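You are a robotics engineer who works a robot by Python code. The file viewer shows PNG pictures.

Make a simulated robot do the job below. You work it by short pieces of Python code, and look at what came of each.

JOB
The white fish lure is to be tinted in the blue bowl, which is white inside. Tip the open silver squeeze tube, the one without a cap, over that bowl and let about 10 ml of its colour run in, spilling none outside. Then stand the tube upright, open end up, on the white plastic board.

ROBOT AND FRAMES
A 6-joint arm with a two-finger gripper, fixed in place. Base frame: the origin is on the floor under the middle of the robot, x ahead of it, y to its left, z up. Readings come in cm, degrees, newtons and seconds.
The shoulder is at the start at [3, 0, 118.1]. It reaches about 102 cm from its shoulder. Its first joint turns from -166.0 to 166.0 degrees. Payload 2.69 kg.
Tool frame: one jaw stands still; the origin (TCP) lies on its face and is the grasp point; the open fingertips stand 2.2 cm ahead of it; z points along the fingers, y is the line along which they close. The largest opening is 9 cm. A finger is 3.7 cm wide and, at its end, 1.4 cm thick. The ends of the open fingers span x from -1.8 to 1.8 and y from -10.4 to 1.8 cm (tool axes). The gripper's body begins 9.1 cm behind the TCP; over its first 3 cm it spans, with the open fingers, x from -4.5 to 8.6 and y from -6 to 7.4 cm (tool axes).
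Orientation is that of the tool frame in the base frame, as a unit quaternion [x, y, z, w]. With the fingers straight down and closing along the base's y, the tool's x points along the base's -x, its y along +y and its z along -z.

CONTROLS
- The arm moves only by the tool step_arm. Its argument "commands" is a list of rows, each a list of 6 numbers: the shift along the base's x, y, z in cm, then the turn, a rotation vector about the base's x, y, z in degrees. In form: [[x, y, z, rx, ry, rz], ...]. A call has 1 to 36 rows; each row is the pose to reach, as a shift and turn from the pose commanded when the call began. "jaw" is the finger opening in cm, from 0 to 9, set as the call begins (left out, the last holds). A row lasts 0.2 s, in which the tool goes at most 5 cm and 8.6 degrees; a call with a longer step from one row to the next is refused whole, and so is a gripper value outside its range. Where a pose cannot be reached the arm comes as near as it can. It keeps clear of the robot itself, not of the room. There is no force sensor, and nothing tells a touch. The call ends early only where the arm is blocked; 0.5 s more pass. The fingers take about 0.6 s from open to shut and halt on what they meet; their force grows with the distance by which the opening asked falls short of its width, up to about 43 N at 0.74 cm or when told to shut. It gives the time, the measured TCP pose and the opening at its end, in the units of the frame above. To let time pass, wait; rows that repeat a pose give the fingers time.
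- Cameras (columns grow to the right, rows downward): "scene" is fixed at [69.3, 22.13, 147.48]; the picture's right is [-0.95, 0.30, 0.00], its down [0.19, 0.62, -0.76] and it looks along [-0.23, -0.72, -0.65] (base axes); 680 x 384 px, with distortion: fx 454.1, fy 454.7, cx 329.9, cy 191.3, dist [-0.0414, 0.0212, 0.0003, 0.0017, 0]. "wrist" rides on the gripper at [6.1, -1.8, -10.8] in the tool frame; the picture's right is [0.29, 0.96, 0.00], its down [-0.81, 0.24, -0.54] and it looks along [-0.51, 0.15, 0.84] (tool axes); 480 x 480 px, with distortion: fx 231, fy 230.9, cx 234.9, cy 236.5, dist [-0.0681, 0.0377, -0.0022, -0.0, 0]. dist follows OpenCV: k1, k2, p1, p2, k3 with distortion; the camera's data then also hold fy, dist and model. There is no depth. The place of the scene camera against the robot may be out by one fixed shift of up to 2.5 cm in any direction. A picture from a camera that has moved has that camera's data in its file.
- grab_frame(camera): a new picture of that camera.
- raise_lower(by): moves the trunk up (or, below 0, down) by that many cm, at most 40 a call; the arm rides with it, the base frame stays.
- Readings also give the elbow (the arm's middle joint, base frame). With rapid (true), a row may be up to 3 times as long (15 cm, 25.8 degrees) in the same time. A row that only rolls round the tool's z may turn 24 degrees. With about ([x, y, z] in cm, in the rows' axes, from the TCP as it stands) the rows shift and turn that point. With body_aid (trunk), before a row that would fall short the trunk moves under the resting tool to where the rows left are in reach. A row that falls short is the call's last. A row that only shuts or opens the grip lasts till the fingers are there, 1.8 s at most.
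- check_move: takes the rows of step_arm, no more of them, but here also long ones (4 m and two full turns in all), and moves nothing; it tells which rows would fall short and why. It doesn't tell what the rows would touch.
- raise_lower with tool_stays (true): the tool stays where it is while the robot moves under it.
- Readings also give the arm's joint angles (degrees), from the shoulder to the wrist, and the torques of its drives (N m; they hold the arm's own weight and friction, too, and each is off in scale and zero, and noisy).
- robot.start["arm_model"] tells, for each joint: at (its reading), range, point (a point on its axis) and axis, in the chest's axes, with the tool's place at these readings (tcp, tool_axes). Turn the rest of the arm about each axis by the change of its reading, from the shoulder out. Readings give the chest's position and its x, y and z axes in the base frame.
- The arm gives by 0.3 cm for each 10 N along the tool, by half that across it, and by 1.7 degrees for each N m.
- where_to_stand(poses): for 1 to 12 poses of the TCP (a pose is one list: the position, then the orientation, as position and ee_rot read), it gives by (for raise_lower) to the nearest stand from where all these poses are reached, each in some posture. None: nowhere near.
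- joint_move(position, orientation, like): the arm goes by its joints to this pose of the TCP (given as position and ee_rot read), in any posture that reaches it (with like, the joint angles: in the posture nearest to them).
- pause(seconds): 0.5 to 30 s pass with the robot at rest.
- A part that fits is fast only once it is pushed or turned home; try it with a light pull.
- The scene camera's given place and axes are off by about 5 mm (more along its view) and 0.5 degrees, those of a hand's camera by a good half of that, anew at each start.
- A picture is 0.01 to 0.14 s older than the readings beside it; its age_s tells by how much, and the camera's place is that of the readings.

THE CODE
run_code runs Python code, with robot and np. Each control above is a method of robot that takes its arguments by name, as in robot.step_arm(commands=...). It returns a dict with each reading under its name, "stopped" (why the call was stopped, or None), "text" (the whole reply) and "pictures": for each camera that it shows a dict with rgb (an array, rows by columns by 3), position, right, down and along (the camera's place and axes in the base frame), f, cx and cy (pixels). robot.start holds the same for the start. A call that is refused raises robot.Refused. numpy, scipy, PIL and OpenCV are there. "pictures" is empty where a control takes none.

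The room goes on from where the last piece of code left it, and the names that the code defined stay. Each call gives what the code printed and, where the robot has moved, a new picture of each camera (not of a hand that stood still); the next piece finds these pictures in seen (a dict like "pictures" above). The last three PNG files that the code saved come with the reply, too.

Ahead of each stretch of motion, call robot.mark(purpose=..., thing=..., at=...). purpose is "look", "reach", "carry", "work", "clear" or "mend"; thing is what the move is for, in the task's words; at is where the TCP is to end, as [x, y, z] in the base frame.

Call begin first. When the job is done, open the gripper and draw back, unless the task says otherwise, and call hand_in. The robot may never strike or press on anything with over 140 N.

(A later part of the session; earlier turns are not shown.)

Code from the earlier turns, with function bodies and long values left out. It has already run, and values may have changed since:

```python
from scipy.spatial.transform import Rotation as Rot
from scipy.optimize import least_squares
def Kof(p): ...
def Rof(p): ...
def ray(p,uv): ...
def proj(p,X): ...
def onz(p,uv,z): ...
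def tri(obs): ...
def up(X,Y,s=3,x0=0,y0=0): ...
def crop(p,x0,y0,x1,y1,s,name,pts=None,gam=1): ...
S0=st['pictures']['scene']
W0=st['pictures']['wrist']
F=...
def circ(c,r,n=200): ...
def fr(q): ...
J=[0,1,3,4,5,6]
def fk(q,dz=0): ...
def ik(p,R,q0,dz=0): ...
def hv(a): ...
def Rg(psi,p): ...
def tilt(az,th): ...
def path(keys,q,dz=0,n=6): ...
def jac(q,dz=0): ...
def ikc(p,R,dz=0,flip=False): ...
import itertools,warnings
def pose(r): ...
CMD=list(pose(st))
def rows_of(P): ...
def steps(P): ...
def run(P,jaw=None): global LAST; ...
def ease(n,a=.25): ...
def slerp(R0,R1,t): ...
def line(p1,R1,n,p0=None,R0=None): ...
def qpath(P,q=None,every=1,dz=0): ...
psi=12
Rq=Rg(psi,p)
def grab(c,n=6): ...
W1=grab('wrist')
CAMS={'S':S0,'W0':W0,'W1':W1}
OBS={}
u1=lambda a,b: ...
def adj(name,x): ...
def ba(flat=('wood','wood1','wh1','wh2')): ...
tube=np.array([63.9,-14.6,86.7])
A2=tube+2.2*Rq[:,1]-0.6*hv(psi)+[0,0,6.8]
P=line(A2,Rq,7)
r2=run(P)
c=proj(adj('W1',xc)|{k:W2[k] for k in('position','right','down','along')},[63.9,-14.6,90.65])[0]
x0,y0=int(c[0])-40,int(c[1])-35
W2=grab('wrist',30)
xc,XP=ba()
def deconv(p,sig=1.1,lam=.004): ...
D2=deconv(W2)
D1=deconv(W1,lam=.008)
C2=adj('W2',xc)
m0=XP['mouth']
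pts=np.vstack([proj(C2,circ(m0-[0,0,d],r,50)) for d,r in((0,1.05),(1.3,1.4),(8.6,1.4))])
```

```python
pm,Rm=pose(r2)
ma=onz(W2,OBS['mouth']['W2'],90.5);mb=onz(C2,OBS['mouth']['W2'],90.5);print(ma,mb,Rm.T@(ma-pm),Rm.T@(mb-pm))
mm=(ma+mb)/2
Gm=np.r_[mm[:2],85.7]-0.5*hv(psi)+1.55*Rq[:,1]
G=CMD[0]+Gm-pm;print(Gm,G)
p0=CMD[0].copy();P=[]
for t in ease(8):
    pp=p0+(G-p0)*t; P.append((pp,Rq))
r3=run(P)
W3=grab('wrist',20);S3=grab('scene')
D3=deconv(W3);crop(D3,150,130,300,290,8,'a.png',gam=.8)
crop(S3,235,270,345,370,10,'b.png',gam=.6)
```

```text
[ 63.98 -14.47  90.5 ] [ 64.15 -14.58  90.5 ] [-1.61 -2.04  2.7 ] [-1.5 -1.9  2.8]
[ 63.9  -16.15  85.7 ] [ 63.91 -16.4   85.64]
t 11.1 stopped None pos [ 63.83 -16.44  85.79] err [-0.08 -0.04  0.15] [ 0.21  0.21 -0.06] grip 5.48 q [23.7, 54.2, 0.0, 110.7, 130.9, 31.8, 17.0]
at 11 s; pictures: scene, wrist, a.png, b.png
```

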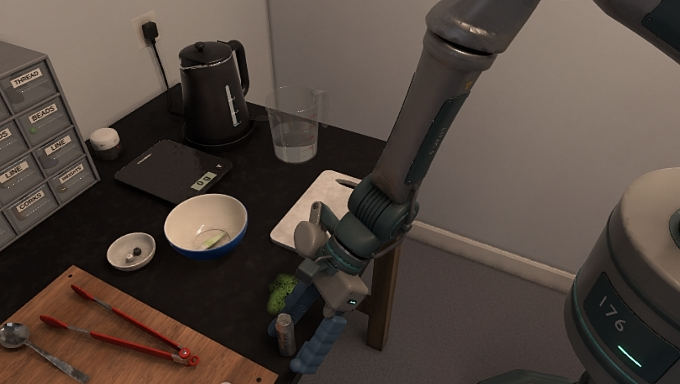

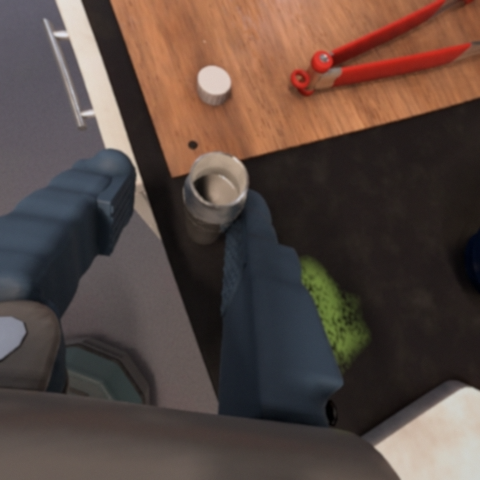

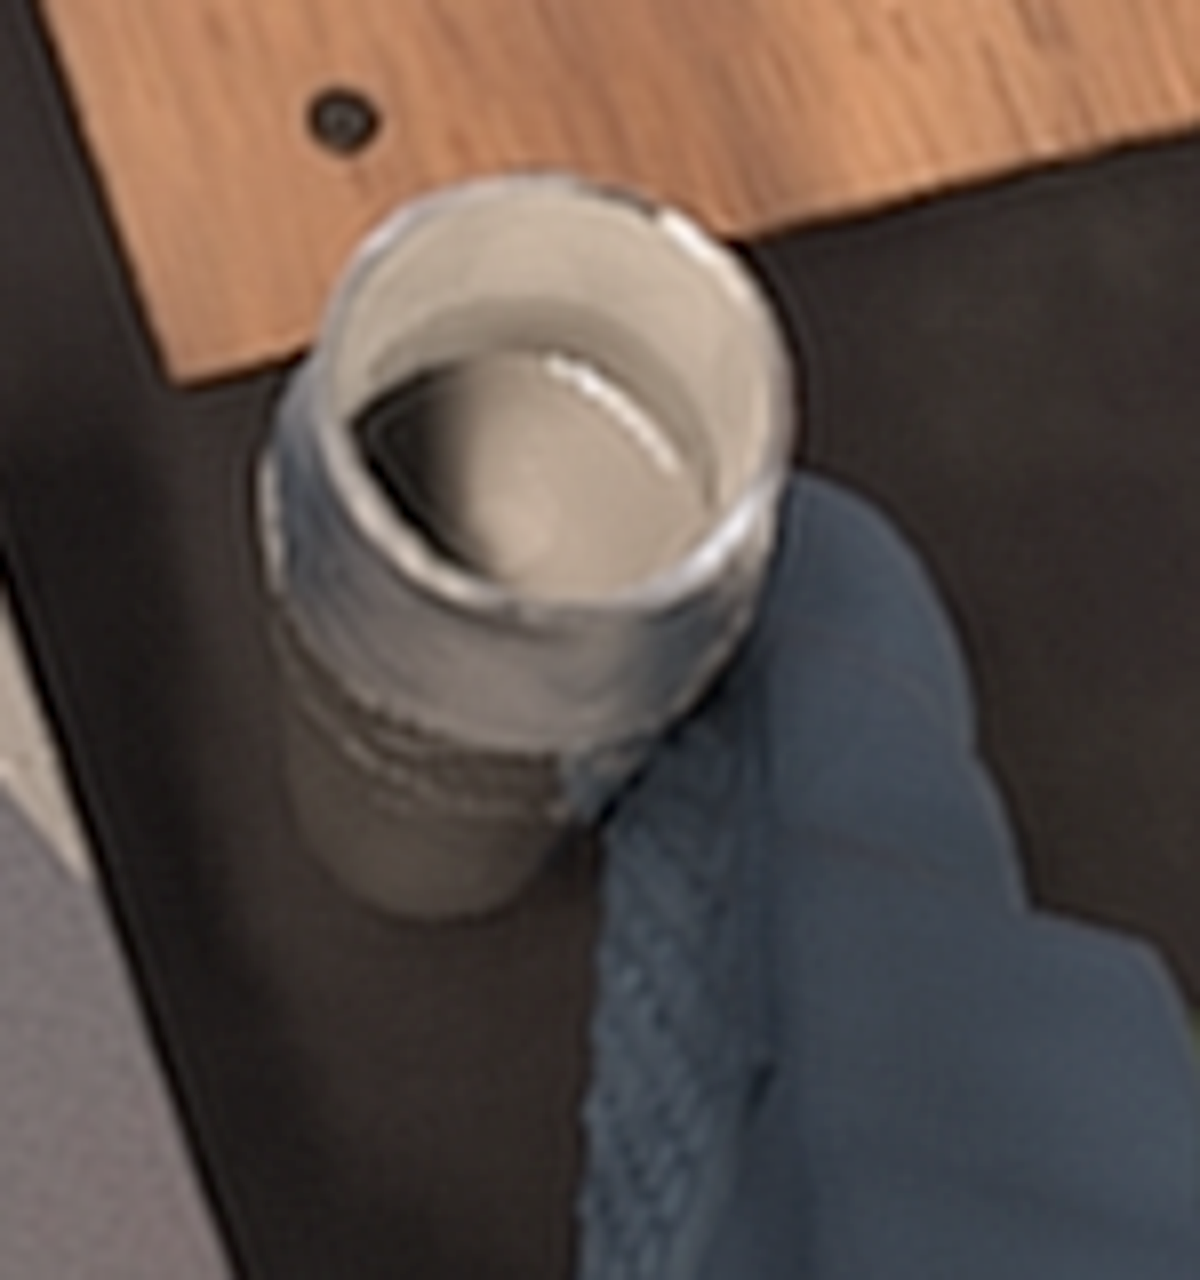

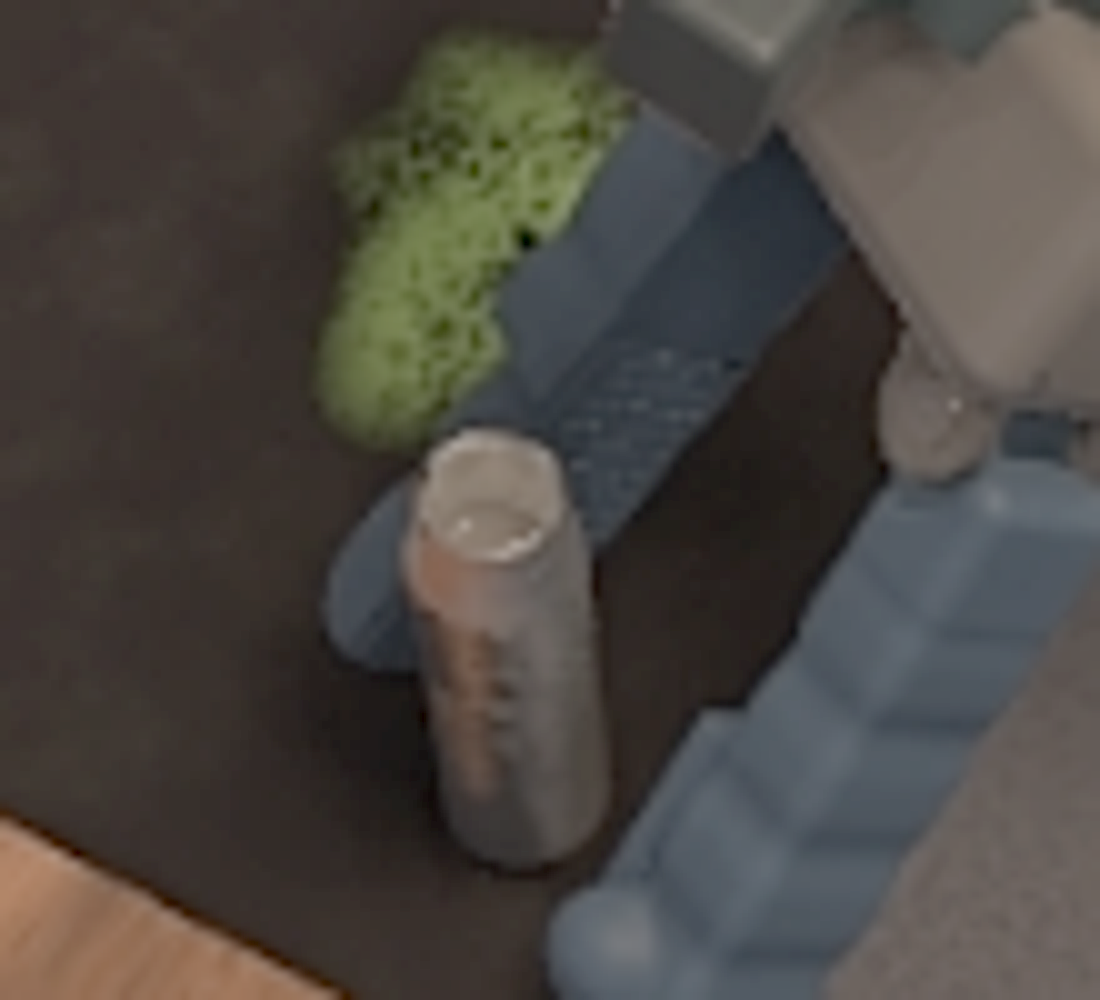

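```python
CAMS['W3']=W3
u3=lambda a,b:up(a,b,8,150,130)
OBS['wh1']['W3']=u3(343,120);OBS['wood1']['W3']=u3(172,388)
OBS['mouth']['W3']=u3(555,394)
OBS['pivot']['W3']=(323.3,60.3);OBS['ring']['W3']=(301.5,78.7);OBS['capt']['W3']=(213.3,79.5)
xc,XP=ba()
rim3=[u3(*a) for a in [(530,172),(620,183),(700,220),(765,295),(796,400),(778,505),(715,578),(620,612),(520,612),(420,585),(345,500),(315,400),(330,300),(385,220),(450,185)]]
u2=lambda a,b:up(a,b,18,171,196)
rim2=[u2(*a) for a in [(520,180),(650,203),(750,280),(810,420),(770,620),(690,715),(530,758),(390,718),(275,600),(255,430),(305,280),(400,208)]]
u1b=lambda a,b:up(a,b,18,185,130)
rim1=[u1b(*a) for a in [(540,103),(650,128),(740,220),(768,340),(720,455),(580,515),(440,485),(350,400),(337,290),(400,165)]]
def fitrim(C):
    def f(q):
        o=[]
        for p,L in zip(C,(rim1,rim2,rim3)):
            for uv in L:
                X=onz(p,uv,q[2]);o.append(np.hypot(X[0]-q[0],X[1]-q[1])-q[3])
        return np.array(o)
    r=least_squares(f,[64,-14.5,90.5,1.1]);print(r.x,r.fun);return r.x
qa=fitrim([W1,W2,W3]);qb=fitrim([adj(c,xc) for c in('W1','W2','W3')])
pm,Rm=pose(r3)
for q,C in((qa,W3),(qb,adj('W3',xc))):
    X=np.array([onz(C,uv,q[2]) for uv in rim3]);r=least_squares(lambda c:np.hypot(X[:,0]-c[0],X[:,1]-c[1])-c[2],q[[0,1,3]]);print(r.x,Rm.T@(np.r_[r.x[:2],q[2]]-pm))
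C3=adj('W3',xc);m0=np.r_[r.x[:2],qb[2]]
pts=np.vstack([proj(C3,circ(m0-[0,0,d],r,50)) for d,r in((0,r.x[2]),(1.2,1.3),(8.5,1.25))])
crop(D3,175,145,260,255,12,'a.png',pts,gam=.7)
pts=np.vstack([proj(C3,circ(m0-[0,0,d],r,50)) for d,r in((1.2,1.),(1.6,.95))])
crop(D3,175,145,260,255,12,'c.png',pts,gam=.9)
crop(S3,265,305,305,365,18,'b.png',gam=.6)
```

```text
x [-0.22  1.16 -0.22  0.15 -0.13 -0.28  0.07 -0.37 -0.05  0.13 -0.09 -0.21] rms 1.0383588622140718
corner [ 19.32 -54.71  81.6 ]
hole1 [ 44.38 -50.95  82.69]
hole2 [ 38.59 -44.97  82.92]
wood [ 98.89 -43.48  81.61]
disp [ 72.63 -58.62  83.31]
T [ 68.69 -62.61  83.6 ]
wood1 [ 66.53 -10.78  81.59]
wh1 [ 69.66 -10.92  81.62]
wh2 [ 99.18 -40.84  81.59]
pivot [ 79.5  -17.02  84.63]
ring [ 78.43 -16.14  83.26]
tip1 [ 97.6  -35.99  84.08]
tip2 [101.85 -30.76  84.09]
mouth [ 64.34 -14.42  90.19]
bead [ 88.02 -40.67  83.46]
spk [92.08 -5.2  79.55]
capt [ 74.81 -10.14  82.65]
[ 64.14 -14.47  89.84   1.13] [ 0.08  0.1   0.02 -0.03 -0.04 -0.03  0.02  0.06 -0.01 -0.01  0.03  0.04  0.01 -0.05 -0.06 -0.    0.01  0.01  0.01 -0.04  0.03  0.04 -0.08 -0.06
 -0.02 -0.    0.01  0.05  0.04 -0.   -0.01  0.05  0.01 -0.03 -0.04 -0.04 -0.06]
[ 64.49 -14.4   89.93   1.13] [ 0.06  0.09  0.04 -0.   -0.01 -0.02  0.01  0.04 -0.04 -0.04  0.03  0.03 -0.   -0.06 -0.06 -0.    0.01  0.01  0.01 -0.03  0.04  0.04 -0.06 -0.05
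 -0.02 -0.01  0.    0.03  0.03 -0.01 -0.02  0.05  0.01 -0.01 -0.03 -0.02 -0.05]
[ 64.12 -14.5    1.12] [ 3.25 -1.85 -2.5 ]
[ 64.47 -14.42   1.12] [ 3.57 -1.86 -2.32]
at 11 s; pictures: a.png, c.png, b.png
```

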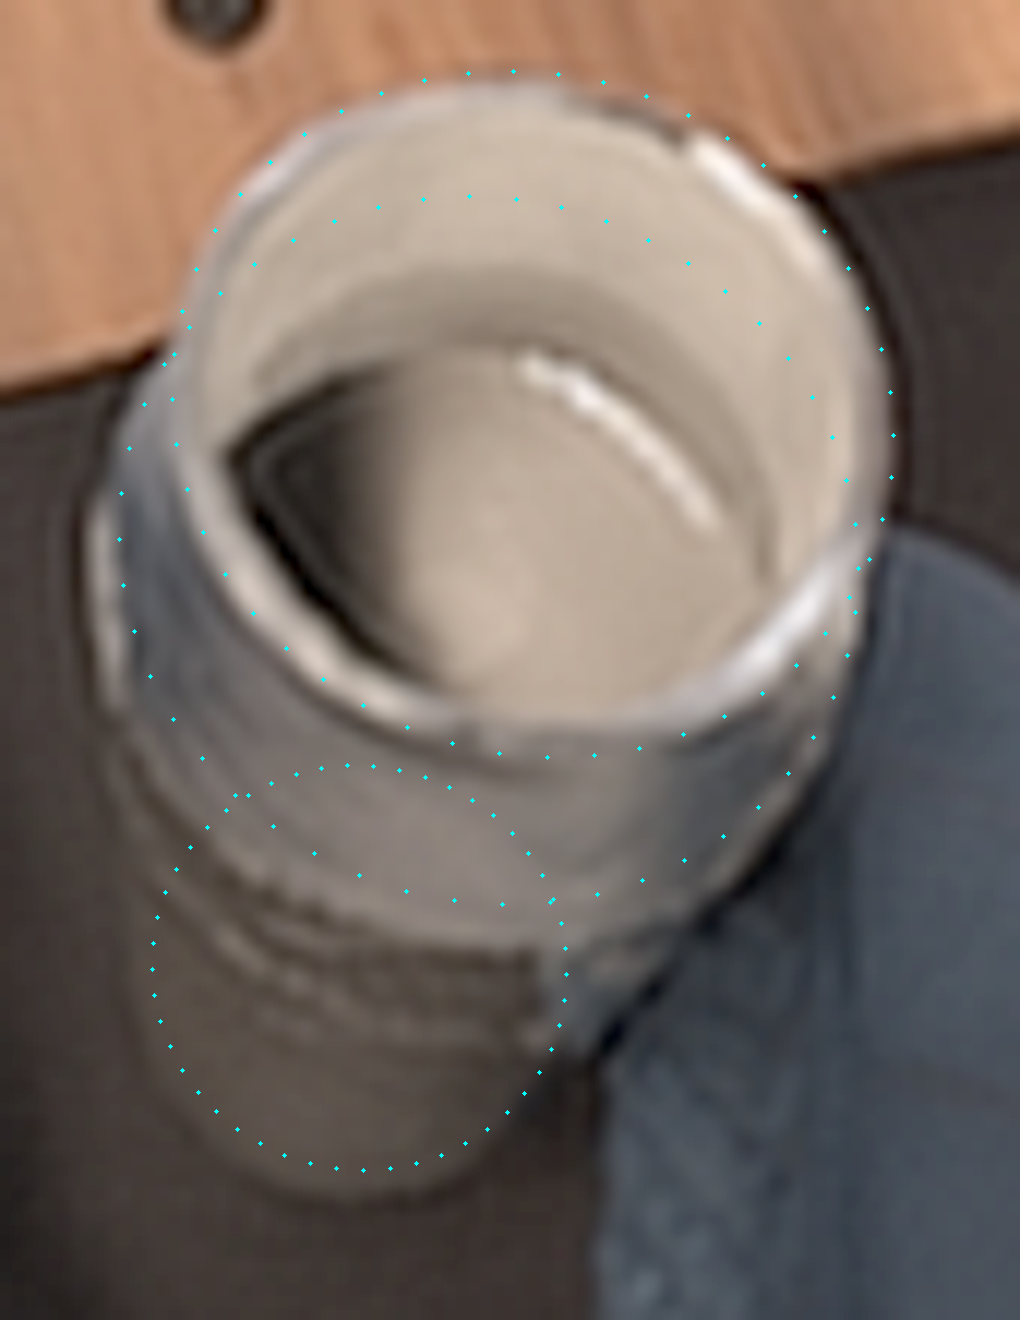

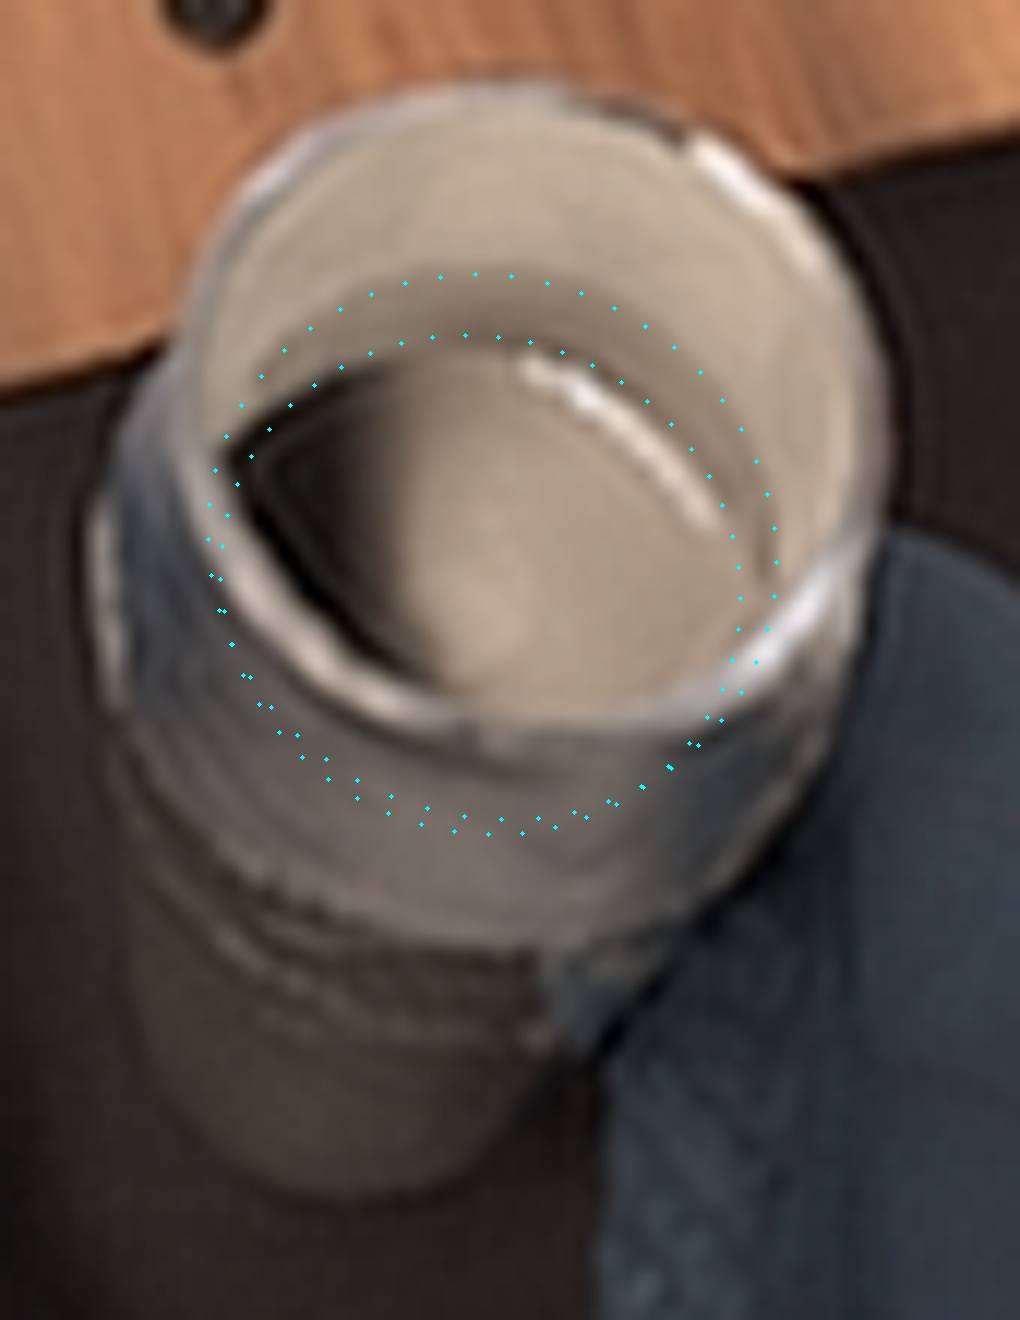

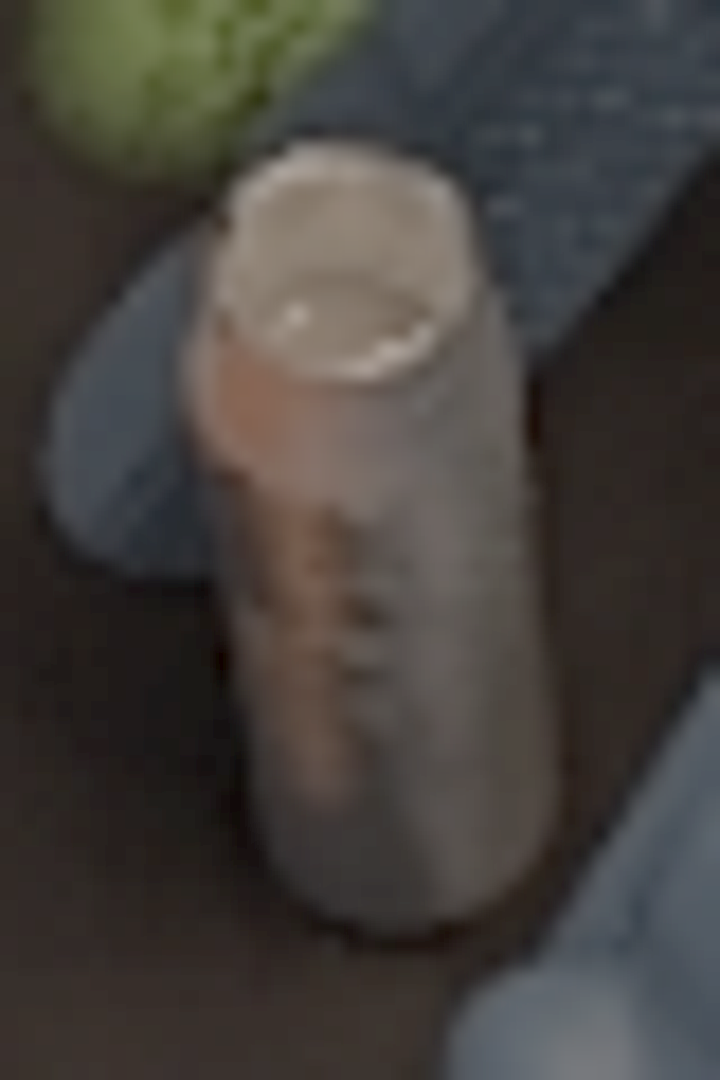

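```python
G=CMD[0]-0.4*Rq[:,1]+0.35*hv(psi)-[0,0,.35]
P=line(G,Rq,2)+[(G,Rq)]*2
r4=run(P,jaw=2.35)
W4=grab('wrist',20);S4=grab('scene')
D4=deconv(W4);crop(D4,160,130,290,280,8,'a.png',gam=.8)
crop(S4,235,270,345,370,10,'b.png',gam=.6)
print(r4['joint torques'])
```

```text
t 11.9 stopped None pos [ 64.05 -15.85  85.53] err [-0.12  0.09  0.24] [ 0.25  0.22 -0.17] grip 2.33 q [23.1, 54.6, 0.0, 110.4, 131.6, 31.7, 16.7]
[0.16, -19.55, -0.67, -4.43, 0.16, 1.04, 0.09]
at 12 s; pictures: scene, wrist, a.png, b.png
```

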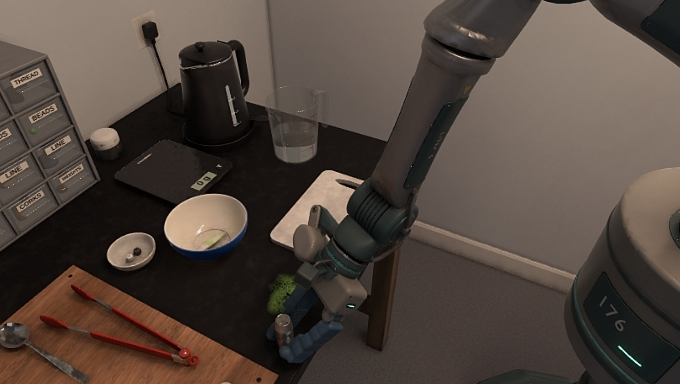

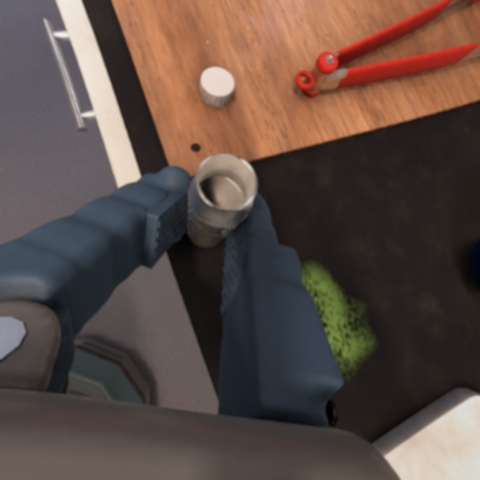

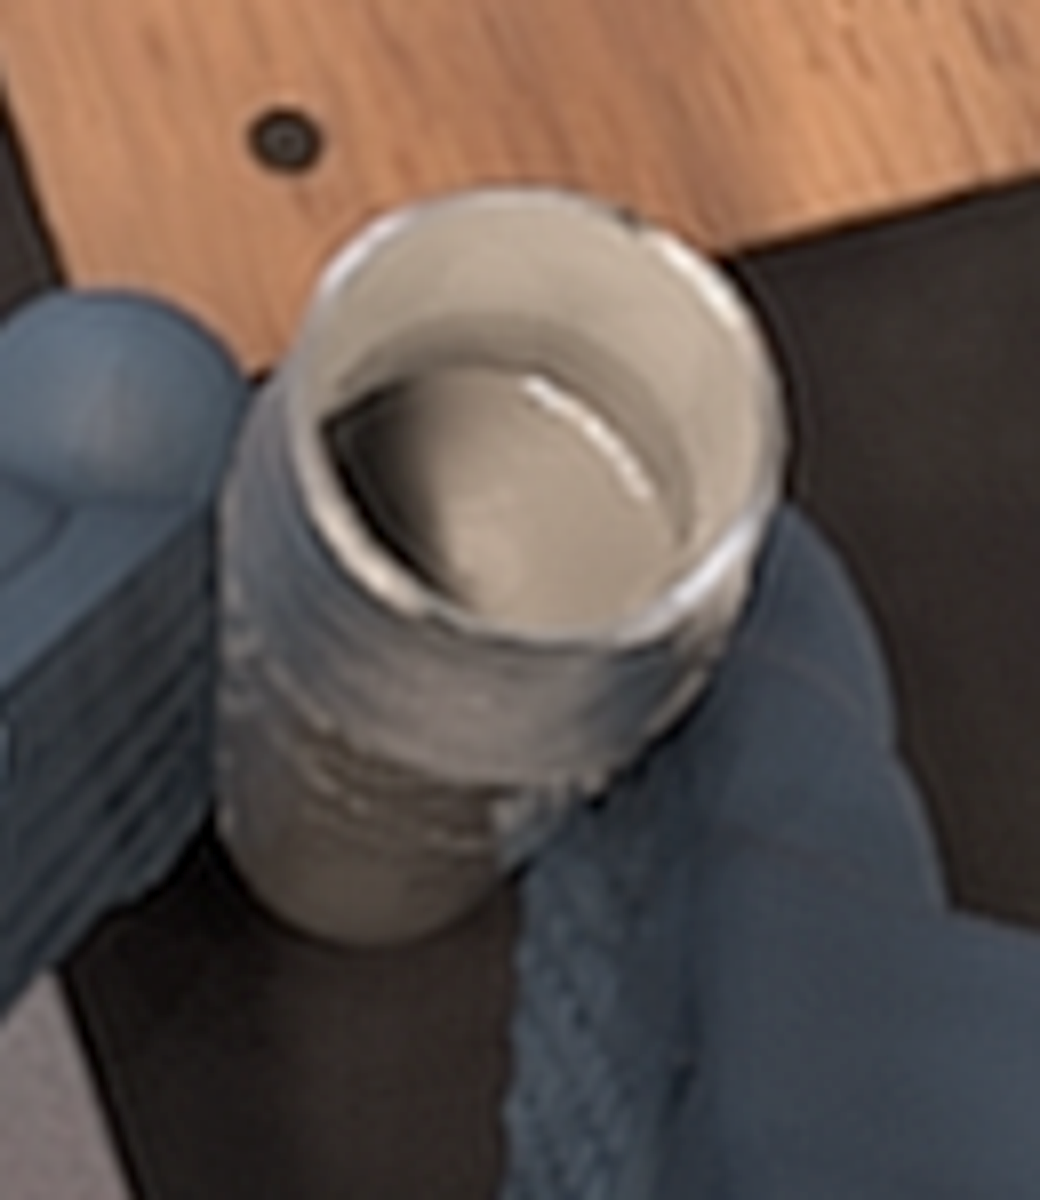

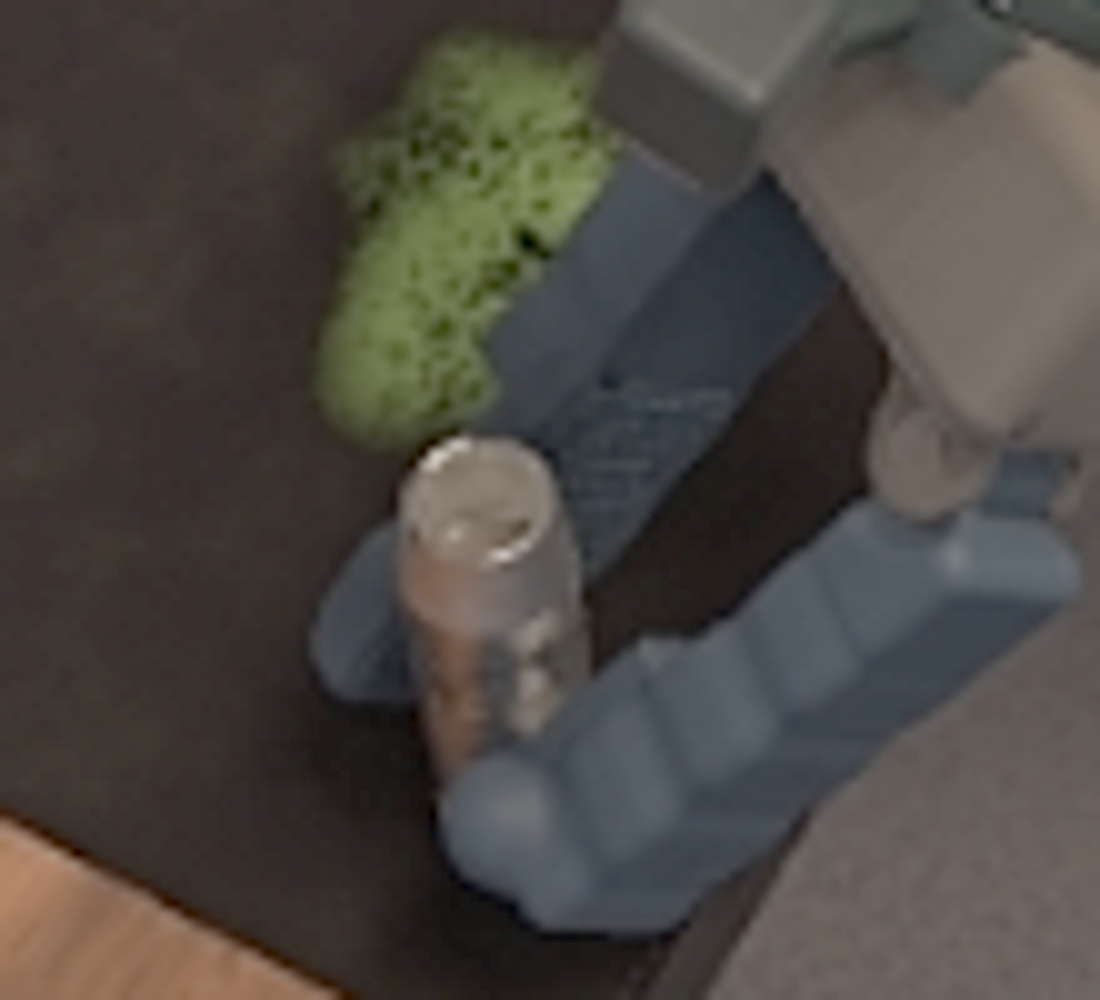

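```python
r5=run([(G,Rq)]*2,jaw=1.9)
W5=grab('wrist',20);S5=grab('scene')
D5=deconv(W5);crop(D5,130,130,290,290,8,'a.png',gam=.7)
crop(S5,235,270,345,370,10,'b.png',gam=.6)
print(r5['joint torques'])
```

```text
t 12.7 stopped None pos [ 64.06 -15.82  85.51] err [-0.11  0.12  0.22] [ 0.35  0.33 -0.12] grip 2.25 q [23.1, 54.6, 0.0, 110.4, 131.6, 31.7, 16.8]
[-0.17, -20.22, -0.76, -5.18, 0.05, 1.2, 0.15]
at 13 s; pictures: scene, wrist, a.png, b.png
```

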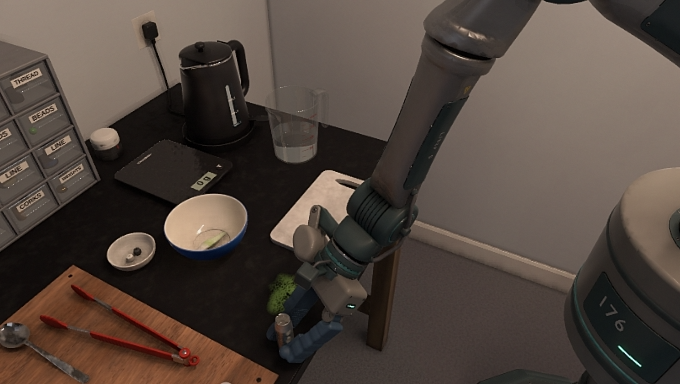

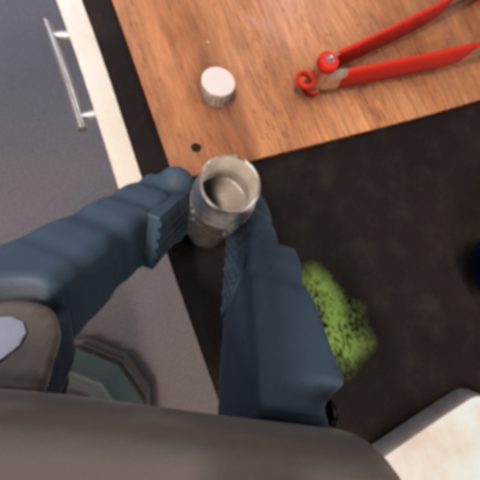

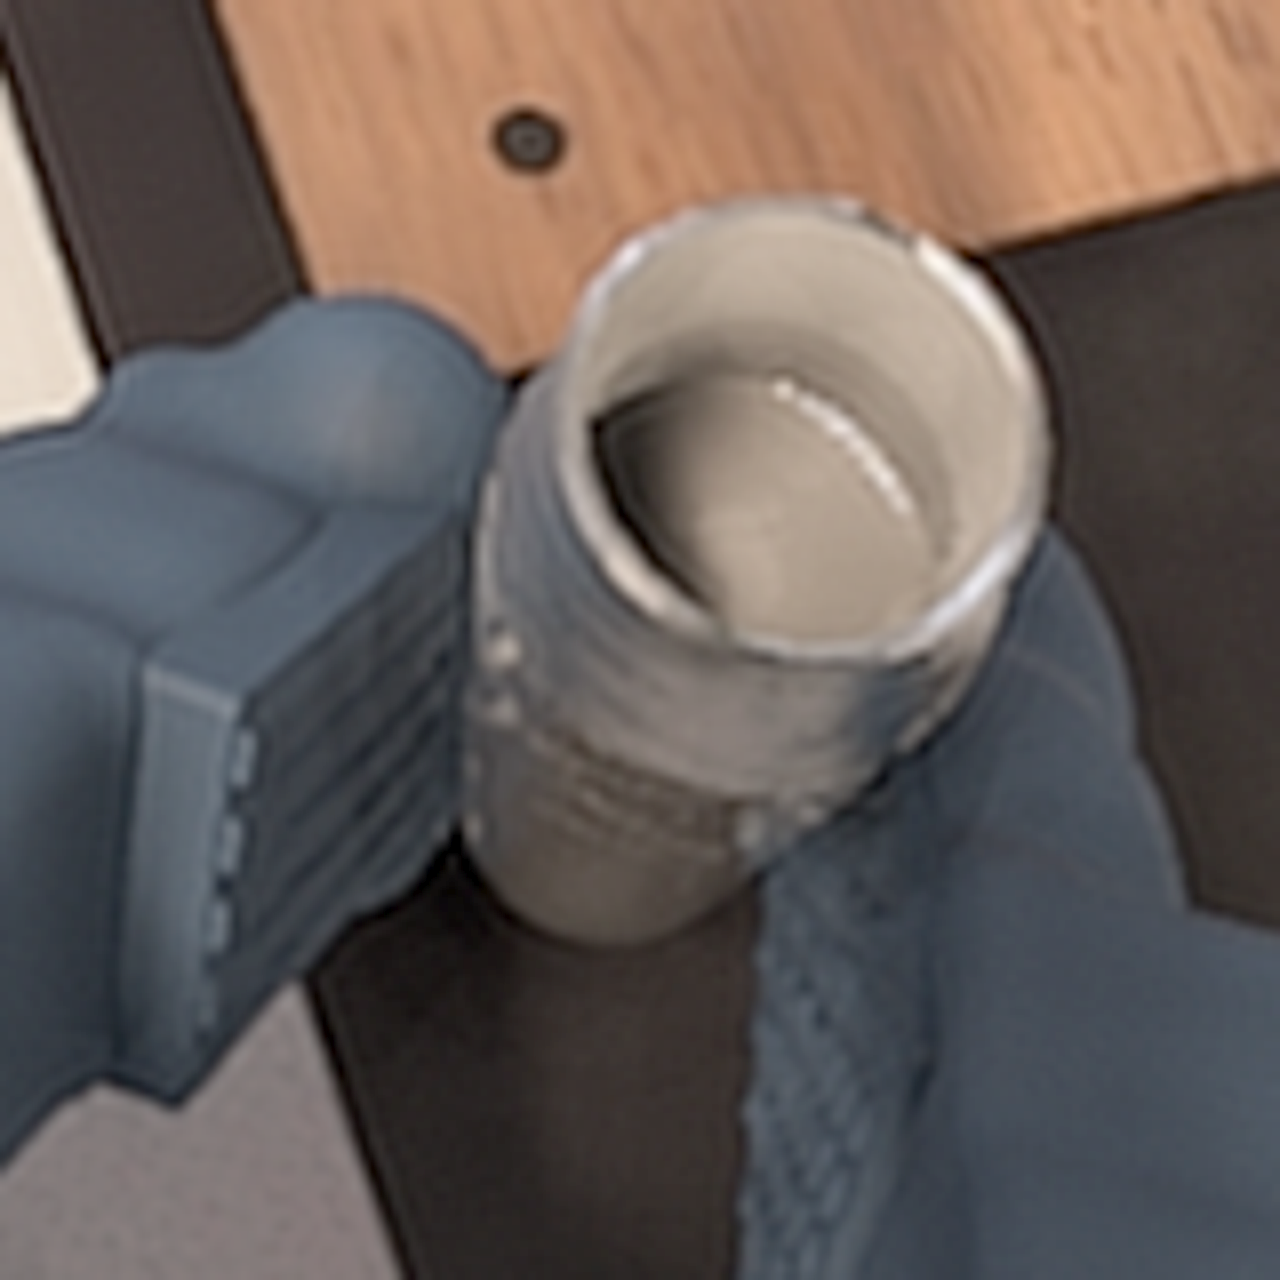

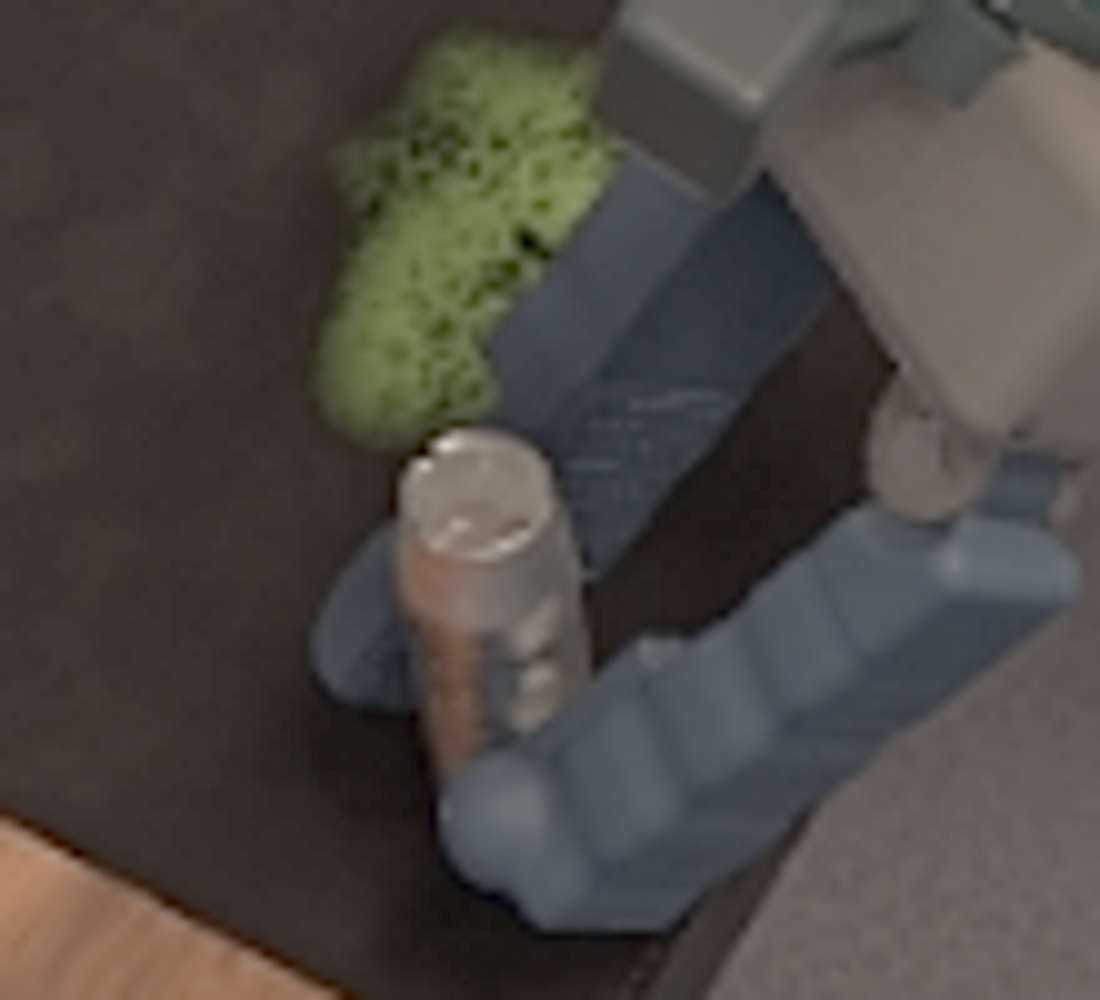

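```python
def toolcam(p,r):
    pm,Rm=pose(r);q=dict(p);q['position']=Rm.T@(np.array(p['position'])-pm)
    for k in('right','down','along'): q[k]=Rm.T@np.array(p[k])
    return q
T5=toolcam(W5,r5);print(T5['position'],Rof(T5))
def frame(u):
    u=u/np.linalg.norm(u);l=np.array([0,-1.,0]);l=l-(l@u)*u;l/=np.linalg.norm(l);return np.c_[np.cross(l,u),l,u] # forward,left,up
def onplane(p,uv,c,n):
    o,d=ray(p,uv);return o+d*((c-o)@n)/(d@n)
u5=lambda a,b:up(a,b,8,130,130)
rim5=[u5(*a) for a in [(790,197),(880,208),(970,255),(1030,335),(1053,440),(1035,540),(975,615),(890,660),(790,665),(690,640),(605,570),(557,470),(560,370),(605,275),(690,212)]]
base5=[u5(*a) for a in [(470,850),(505,905),(560,938),(620,948),(690,930),(740,892)]]
side5=[u5(*a) for a in [(475,560),(470,650),(463,780),(770,862),(860,790)]]
def fit_tube(T,rim,base,side,H=8.4,rb=None,rm=1.125):
    def f(q):
        c=q[:3];u=np.array([np.cos(q[3])*np.cos(q[4]),np.sin(q[4]),-np.sin(q[3])*np.cos(q[4])]);R_=q[5]
        o=[np.linalg.norm(onplane(T,uv,c,u)-c)-rm for uv in rim]
        o+=[np.linalg.norm(onplane(T,uv,c-H*u,u)-c+H*u)-(R_-.03) for uv in base]
        for uv in side:
            oo,d=ray(T,uv);n=np.cross(d,u);n/=np.linalg.norm(n);o.append(abs((oo-c)@n)-R_)
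        return np.array(o)
    r=least_squares(f,[3.4,-1.3,-2.7,np.radians(47),0,1.3]);q=r.x
    print(q[:3],np.degrees(q[3:5]),q[5],r.fun)
    return q[:3],np.array([np.cos(q[3])*np.cos(q[4]),np.sin(q[4]),-np.sin(q[3])*np.cos(q[4])])
mt,ut=fit_tube(T5,rim5,base5,side5)
pm,Rm=pose(r5);print('world',pm+Rm@mt,Rm@ut,pm+Rm@(mt-8.4*ut))
T3=toolcam(W3,r3)
m3,uu3=fit_tube(T3,rim3,[up(a,b,12,175,145) for a,b in[(135,1020),(175,1120),(260,1185),(360,1203),(460,1175),(530,1100)]],[up(a,b,12,175,145) for a,b in[(105,740),(125,900),(600,1050),(740,890)]])
pm,Rm=pose(r3);print('world',pm+Rm@m3,Rm@uu3)
# bowl rim
rimS=[up(a,b,7,90,170) for a,b in [(517,405),(556,308),(680,208),(870,165),(1020,200),(1104,320),(1060,440),(930,530),(750,572),(600,535)]]
rimW1=[up(a,b,8,350,120) for a,b in[(590,198),(440,238),(330,335),(275,560),(320,800),(480,1030),(760,1152),(960,1090),(1030,520),(830,272)]]
rimW2=[up(a,b) for a,b in[(1385,574),(1310,600),(1256,680),(1244,780),(1275,895),(1350,998),(1430,1035)]]
def fb(q,C):
    return [np.hypot(*(onz(p,uv,q[2])[:2]-q[:2]))-q[3] for p,L in zip(C,(rimS,rimW1,rimW2)) for uv in L]
r=least_squares(fb,[73,-41,88.5,7.5],args=([adj(c,xc) for c in('S','W1','W2')],));print(r.x,r.fun)
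```

```text
[  6.03  -1.98 -10.82] [[ 0.29  0.96 -0.  ]
 [-0.81  0.24 -0.54]
 [-0.51  0.16  0.84]]
[ 3.36 -1.31 -2.95] [46.33  1.2 ] 1.3632078868588702 [-0.04  0.    0.04  0.03  0.   -0.   -0.02 -0.01 -0.02  0.02  0.03  0.02 -0.02 -0.02 -0.02  0.01  0.02 -0.   -0.01 -0.01  0.03  0.03  0.01 -0.03
 -0.05 -0.01]
world [ 64.26 -14.47  89.96] [ 0.02 -0.02  1.  ] [ 64.08 -14.27  81.57]
[ 3.25 -1.85 -2.5 ] [46.32  0.02] 1.3628535147665077 [-0.02 -0.01  0.01  0.   -0.01  0.01 -0.01 -0.04 -0.04  0.03  0.01  0.    0.    0.01 -0.   -0.02  0.01  0.01  0.   -0.01 -0.06  0.02 -0.04  0.03
  0.06]
world [ 64.12 -14.51  89.84] [ 0.02 -0.    1.  ]
[ 73.03 -40.47  88.4    7.57] [ 0.1   0.03  0.06  0.01 -0.    0.04  0.06 -0.1   0.03  0.02 -0.02 -0.03  0.13  0.1   0.13  0.02 -0.1  -0.1  -0.16  0.09  0.03 -0.1  -0.17 -0.14
 -0.12  0.13  0.07]
at 13 s; pictures: none, as the robot has not moved
```

```python
BC=np.array([73.0,-40.5,88.4]);BR=7.6;ZT=81.7
ut=np.array([np.cos(np.radians(46.7)),0.012,-np.sin(np.radians(46.7))]);ut/=np.linalg.norm(ut)
FT=frame(ut)  # columns: forward,left,up of the tube in tool axes
AL=-55.
dt=FT@hv(AL);lipt=mt+1.05*dt
def box(x0,x1,y0,y1,z0,z1,s=.6): return np.array(list(itertools.product(*[np.linspace(a,b,int((b-a)/s)+2) for a,b in((x0,x1),(y0,y1),(z0,z1))])))
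tubeP=np.array([mt-d*ut+1.37*FT@hv(a) for d in np.linspace(0,8.4,15) for a in range(0,360,20)])
fingP=np.vstack([box(-1.85,1.85,0,1.8,-1.5,2.2),box(-1.85,1.85,0,2.8,-4,-1.5),box(-2,2,0,4,-9,-4),box(-1.85,1.85,-4.5,-2.5,-2,2.6),box(-1.85,1.85,-7,-3,-9,-2)])
bodyP=np.vstack([box(-4.5,8.6,-6,7.4,-12.1,-9.1,1.2),box(-6,10,-7,9,-24,-12.1,2)])
prof=np.array([(3.3+(BR-3.3)*np.sin(a),BC[2]-6.4*np.cos(a)) for a in np.linspace(0,np.pi/2,30)])
def clear(p,R):
    o=[]
    for Pn in(tubeP,fingP,bodyP):
        X=Pn@R.T+p;rr=np.hypot(*(X[:,:2]-BC[:2]).T)
        o.append(np.hypot(rr[:,None]-prof[:,0],X[:,2:3]-prof[:,1]).min())
    X=np.vstack([fingP,bodyP])@R.T+p
    o.append(np.hypot(np.maximum(0,np.hypot(X[:,0]-50.2,X[:,1]+65.5)-8),np.maximum(0,X[:,2]-99)).min())
    return np.array(o)
def Rpour(th,az): return tilt(az,th)@Rot.from_euler('z',az-AL,degrees=True).as_matrix()@FT.T
def azof(th): return np.interp(th,[0,25,40,55,100],[-50,-80,-103,-122,-122])
def zof(th): return np.interp(th,[0,25,40,55,65,75,90],[99,97.3,95.3,93.2,92.3,91.7,91.3])
LIP=BC[:2]+0.8*hv(-122)[:2]
def ppose(th,z=None,az=None):
    R=Rpour(th,azof(th) if az is None else az);return np.r_[LIP,zof(th) if z is None else z]-R@lipt,R
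q=np.array([36,55,0,80,100,30,80.])
for th in(0,15,25,35,45,55,65,75,85,95):
    pp,R=ppose(th);q,e=ik(pp,R,q);print(th,pp,np.round(q[J]),round(e,2),'clear',clear(pp,R),'head',round(np.degrees(np.arctan2(R[1,2],R[0,2]))),'pitch',round(np.degrees(np.arcsin(-R[2,2]))))
```

```text
0 [ 71.59 -41.77  94.57] [39. 61. 72. 67. 31. 80.] 0.0 clear [ 5.58  5.06 10.28  7.85] head 4 pitch 47
15 [ 71.03 -40.38  93.74] [ 37.  60.  72.  52.  29. 118.] 0.0 clear [ 4.05  4.   10.37 10.89] head 2 pitch 54
25 [ 71.11 -39.37  93.36] [ 36.  60.  71.  47.  30. 139.] 0.0 clear [ 3.33  3.83  9.99 12.53] head 4 pitch 56
35 [ 71.7  -38.4   92.44] [ 35.  61.  71.  48.  28. 156.] 0.0 clear [ 2.5   3.31  8.81 11.39] head 4 pitch 56
45 [ 72.59 -37.73  91.59] [ 35.  62.  72.  57.  26. 165.] 0.0 clear [1.78 2.7  7.27 9.42] head 3 pitch 53
55 [ 73.59 -37.41  90.8 ] [ 35.  63.  74.  73.  24. 165.] 0.0 clear [1.13 2.26 5.42 9.52] head 1 pitch 48
65 [ 73.78 -37.11  90.59] [ 37.  65.  72.  82.  33. 160.] 0.0 clear [0.8  1.85 3.95 7.6 ] head 9 pitch 42
75 [ 73.91 -36.91  90.72] [ 39.  68.  71.  88.  41. 160.] 0.0 clear [0.9  1.39 2.74 6.61] head 15 pitch 35
85 [ 73.96 -36.82  91.22] [ 41.  71.  68.  93.  50. 161.] 0.0 clear [1.99 1.36 1.82 5.38] head 19 pitch 28
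95 [ 73.95 -36.85  91.86] [ 42.  74.  66.  97.  58. 163.] 0.0 clear [3.32 1.82 1.   3.91] head 22 pitch 20
at 13 s; pictures: none, as the robot has not moved
```

```python
def azof(th): return np.interp(th,[0,25,40,55,100],[-50,-76,-98,-117,-117])
def zof(th): return np.interp(th,[0,25,40,55,65,75,90],[99,97.6,95.8,93.9,93.0,92.3,91.6])
def bez(pts,t):
    pts=[np.array(p,float) for p in pts]
    while len(pts)>1: pts=[a+(b-a)*t for a,b in zip(pts,pts[1:])]
    return pts[0]
p1,R1=ppose(25);p0,R0=CMD[0].copy(),CMD[1].copy()
def sm(t): t=np.clip(t,0,1);return t*t*(3-2*t)
P=[(bez([p0,p0+[0,0,11],np.r_[(p0[:2]*.6+p1[:2]*.4),96.5],p1],t),slerp(R0,R1,sm((t-.15)/.85))) for t in ease(22,.3)]
print(steps(P));q=qpath(P,every=3)
cl=np.array([clear(*x) for x in P]);print(cl.min(0))
ck=robot.check_move(commands=rows_of(P))['text'];print(ck)
if cl.min()>1.8 and 'every row' in ck:
    robot.mark(purpose='carry',thing='open silver squeeze tube',at=[float(x) for x in p1])
    r6=run(P)
    W6=grab('wrist',20);S6=grab('scene',10)
    D6=deconv(W6);crop(D6,130,130,290,290,8,'a.png',gam=.8)
    crop(S6,140,140,300,280,8,'b.png',gam=.8)
```

```text
(np.float64(2.158369848330133), np.float64(4.1674061197386605))
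0 [ 64.17 -15.94  85.53] [ 23.  55. 110. 132.  32.  17.] 0.0
3 [ 64.25 -16.24  88.38] [ 23.  52. 111. 128.  30.  20.] 0.0
6 [ 64.73 -17.89  91.98] [ 25.  48. 110. 119.  27.  31.] 0.0
9 [ 65.66 -21.09  94.23] [ 27.  46. 106. 105.  24.  53.] 0.0
12 [ 66.97 -25.61  95.15] [29. 47. 99. 84. 23. 85.] 0.0
15 [ 68.62 -31.32  94.96] [ 33.  52.  88.  63.  25. 115.] 0.0
18 [ 70.28 -37.05  94.12] [ 36.  58.  75.  50.  31. 132.] 0.0
21 [ 70.98 -39.48  93.66] [ 37.  61.  69.  46.  34. 136.] 0.0
[ 2.27  3.08 10.27 11.99]
every row is in reach
t 17.4 stopped None pos [ 70.99 -39.29  93.88] err [0.01 0.19 0.22] [ 0.44  0.17 -0.19] grip 2.25 q [37.1, 59.8, 0.0, 70.4, 46.6, 33.5, 135.7]
at 19 s; pictures: scene, wrist, a.png, b.png
```

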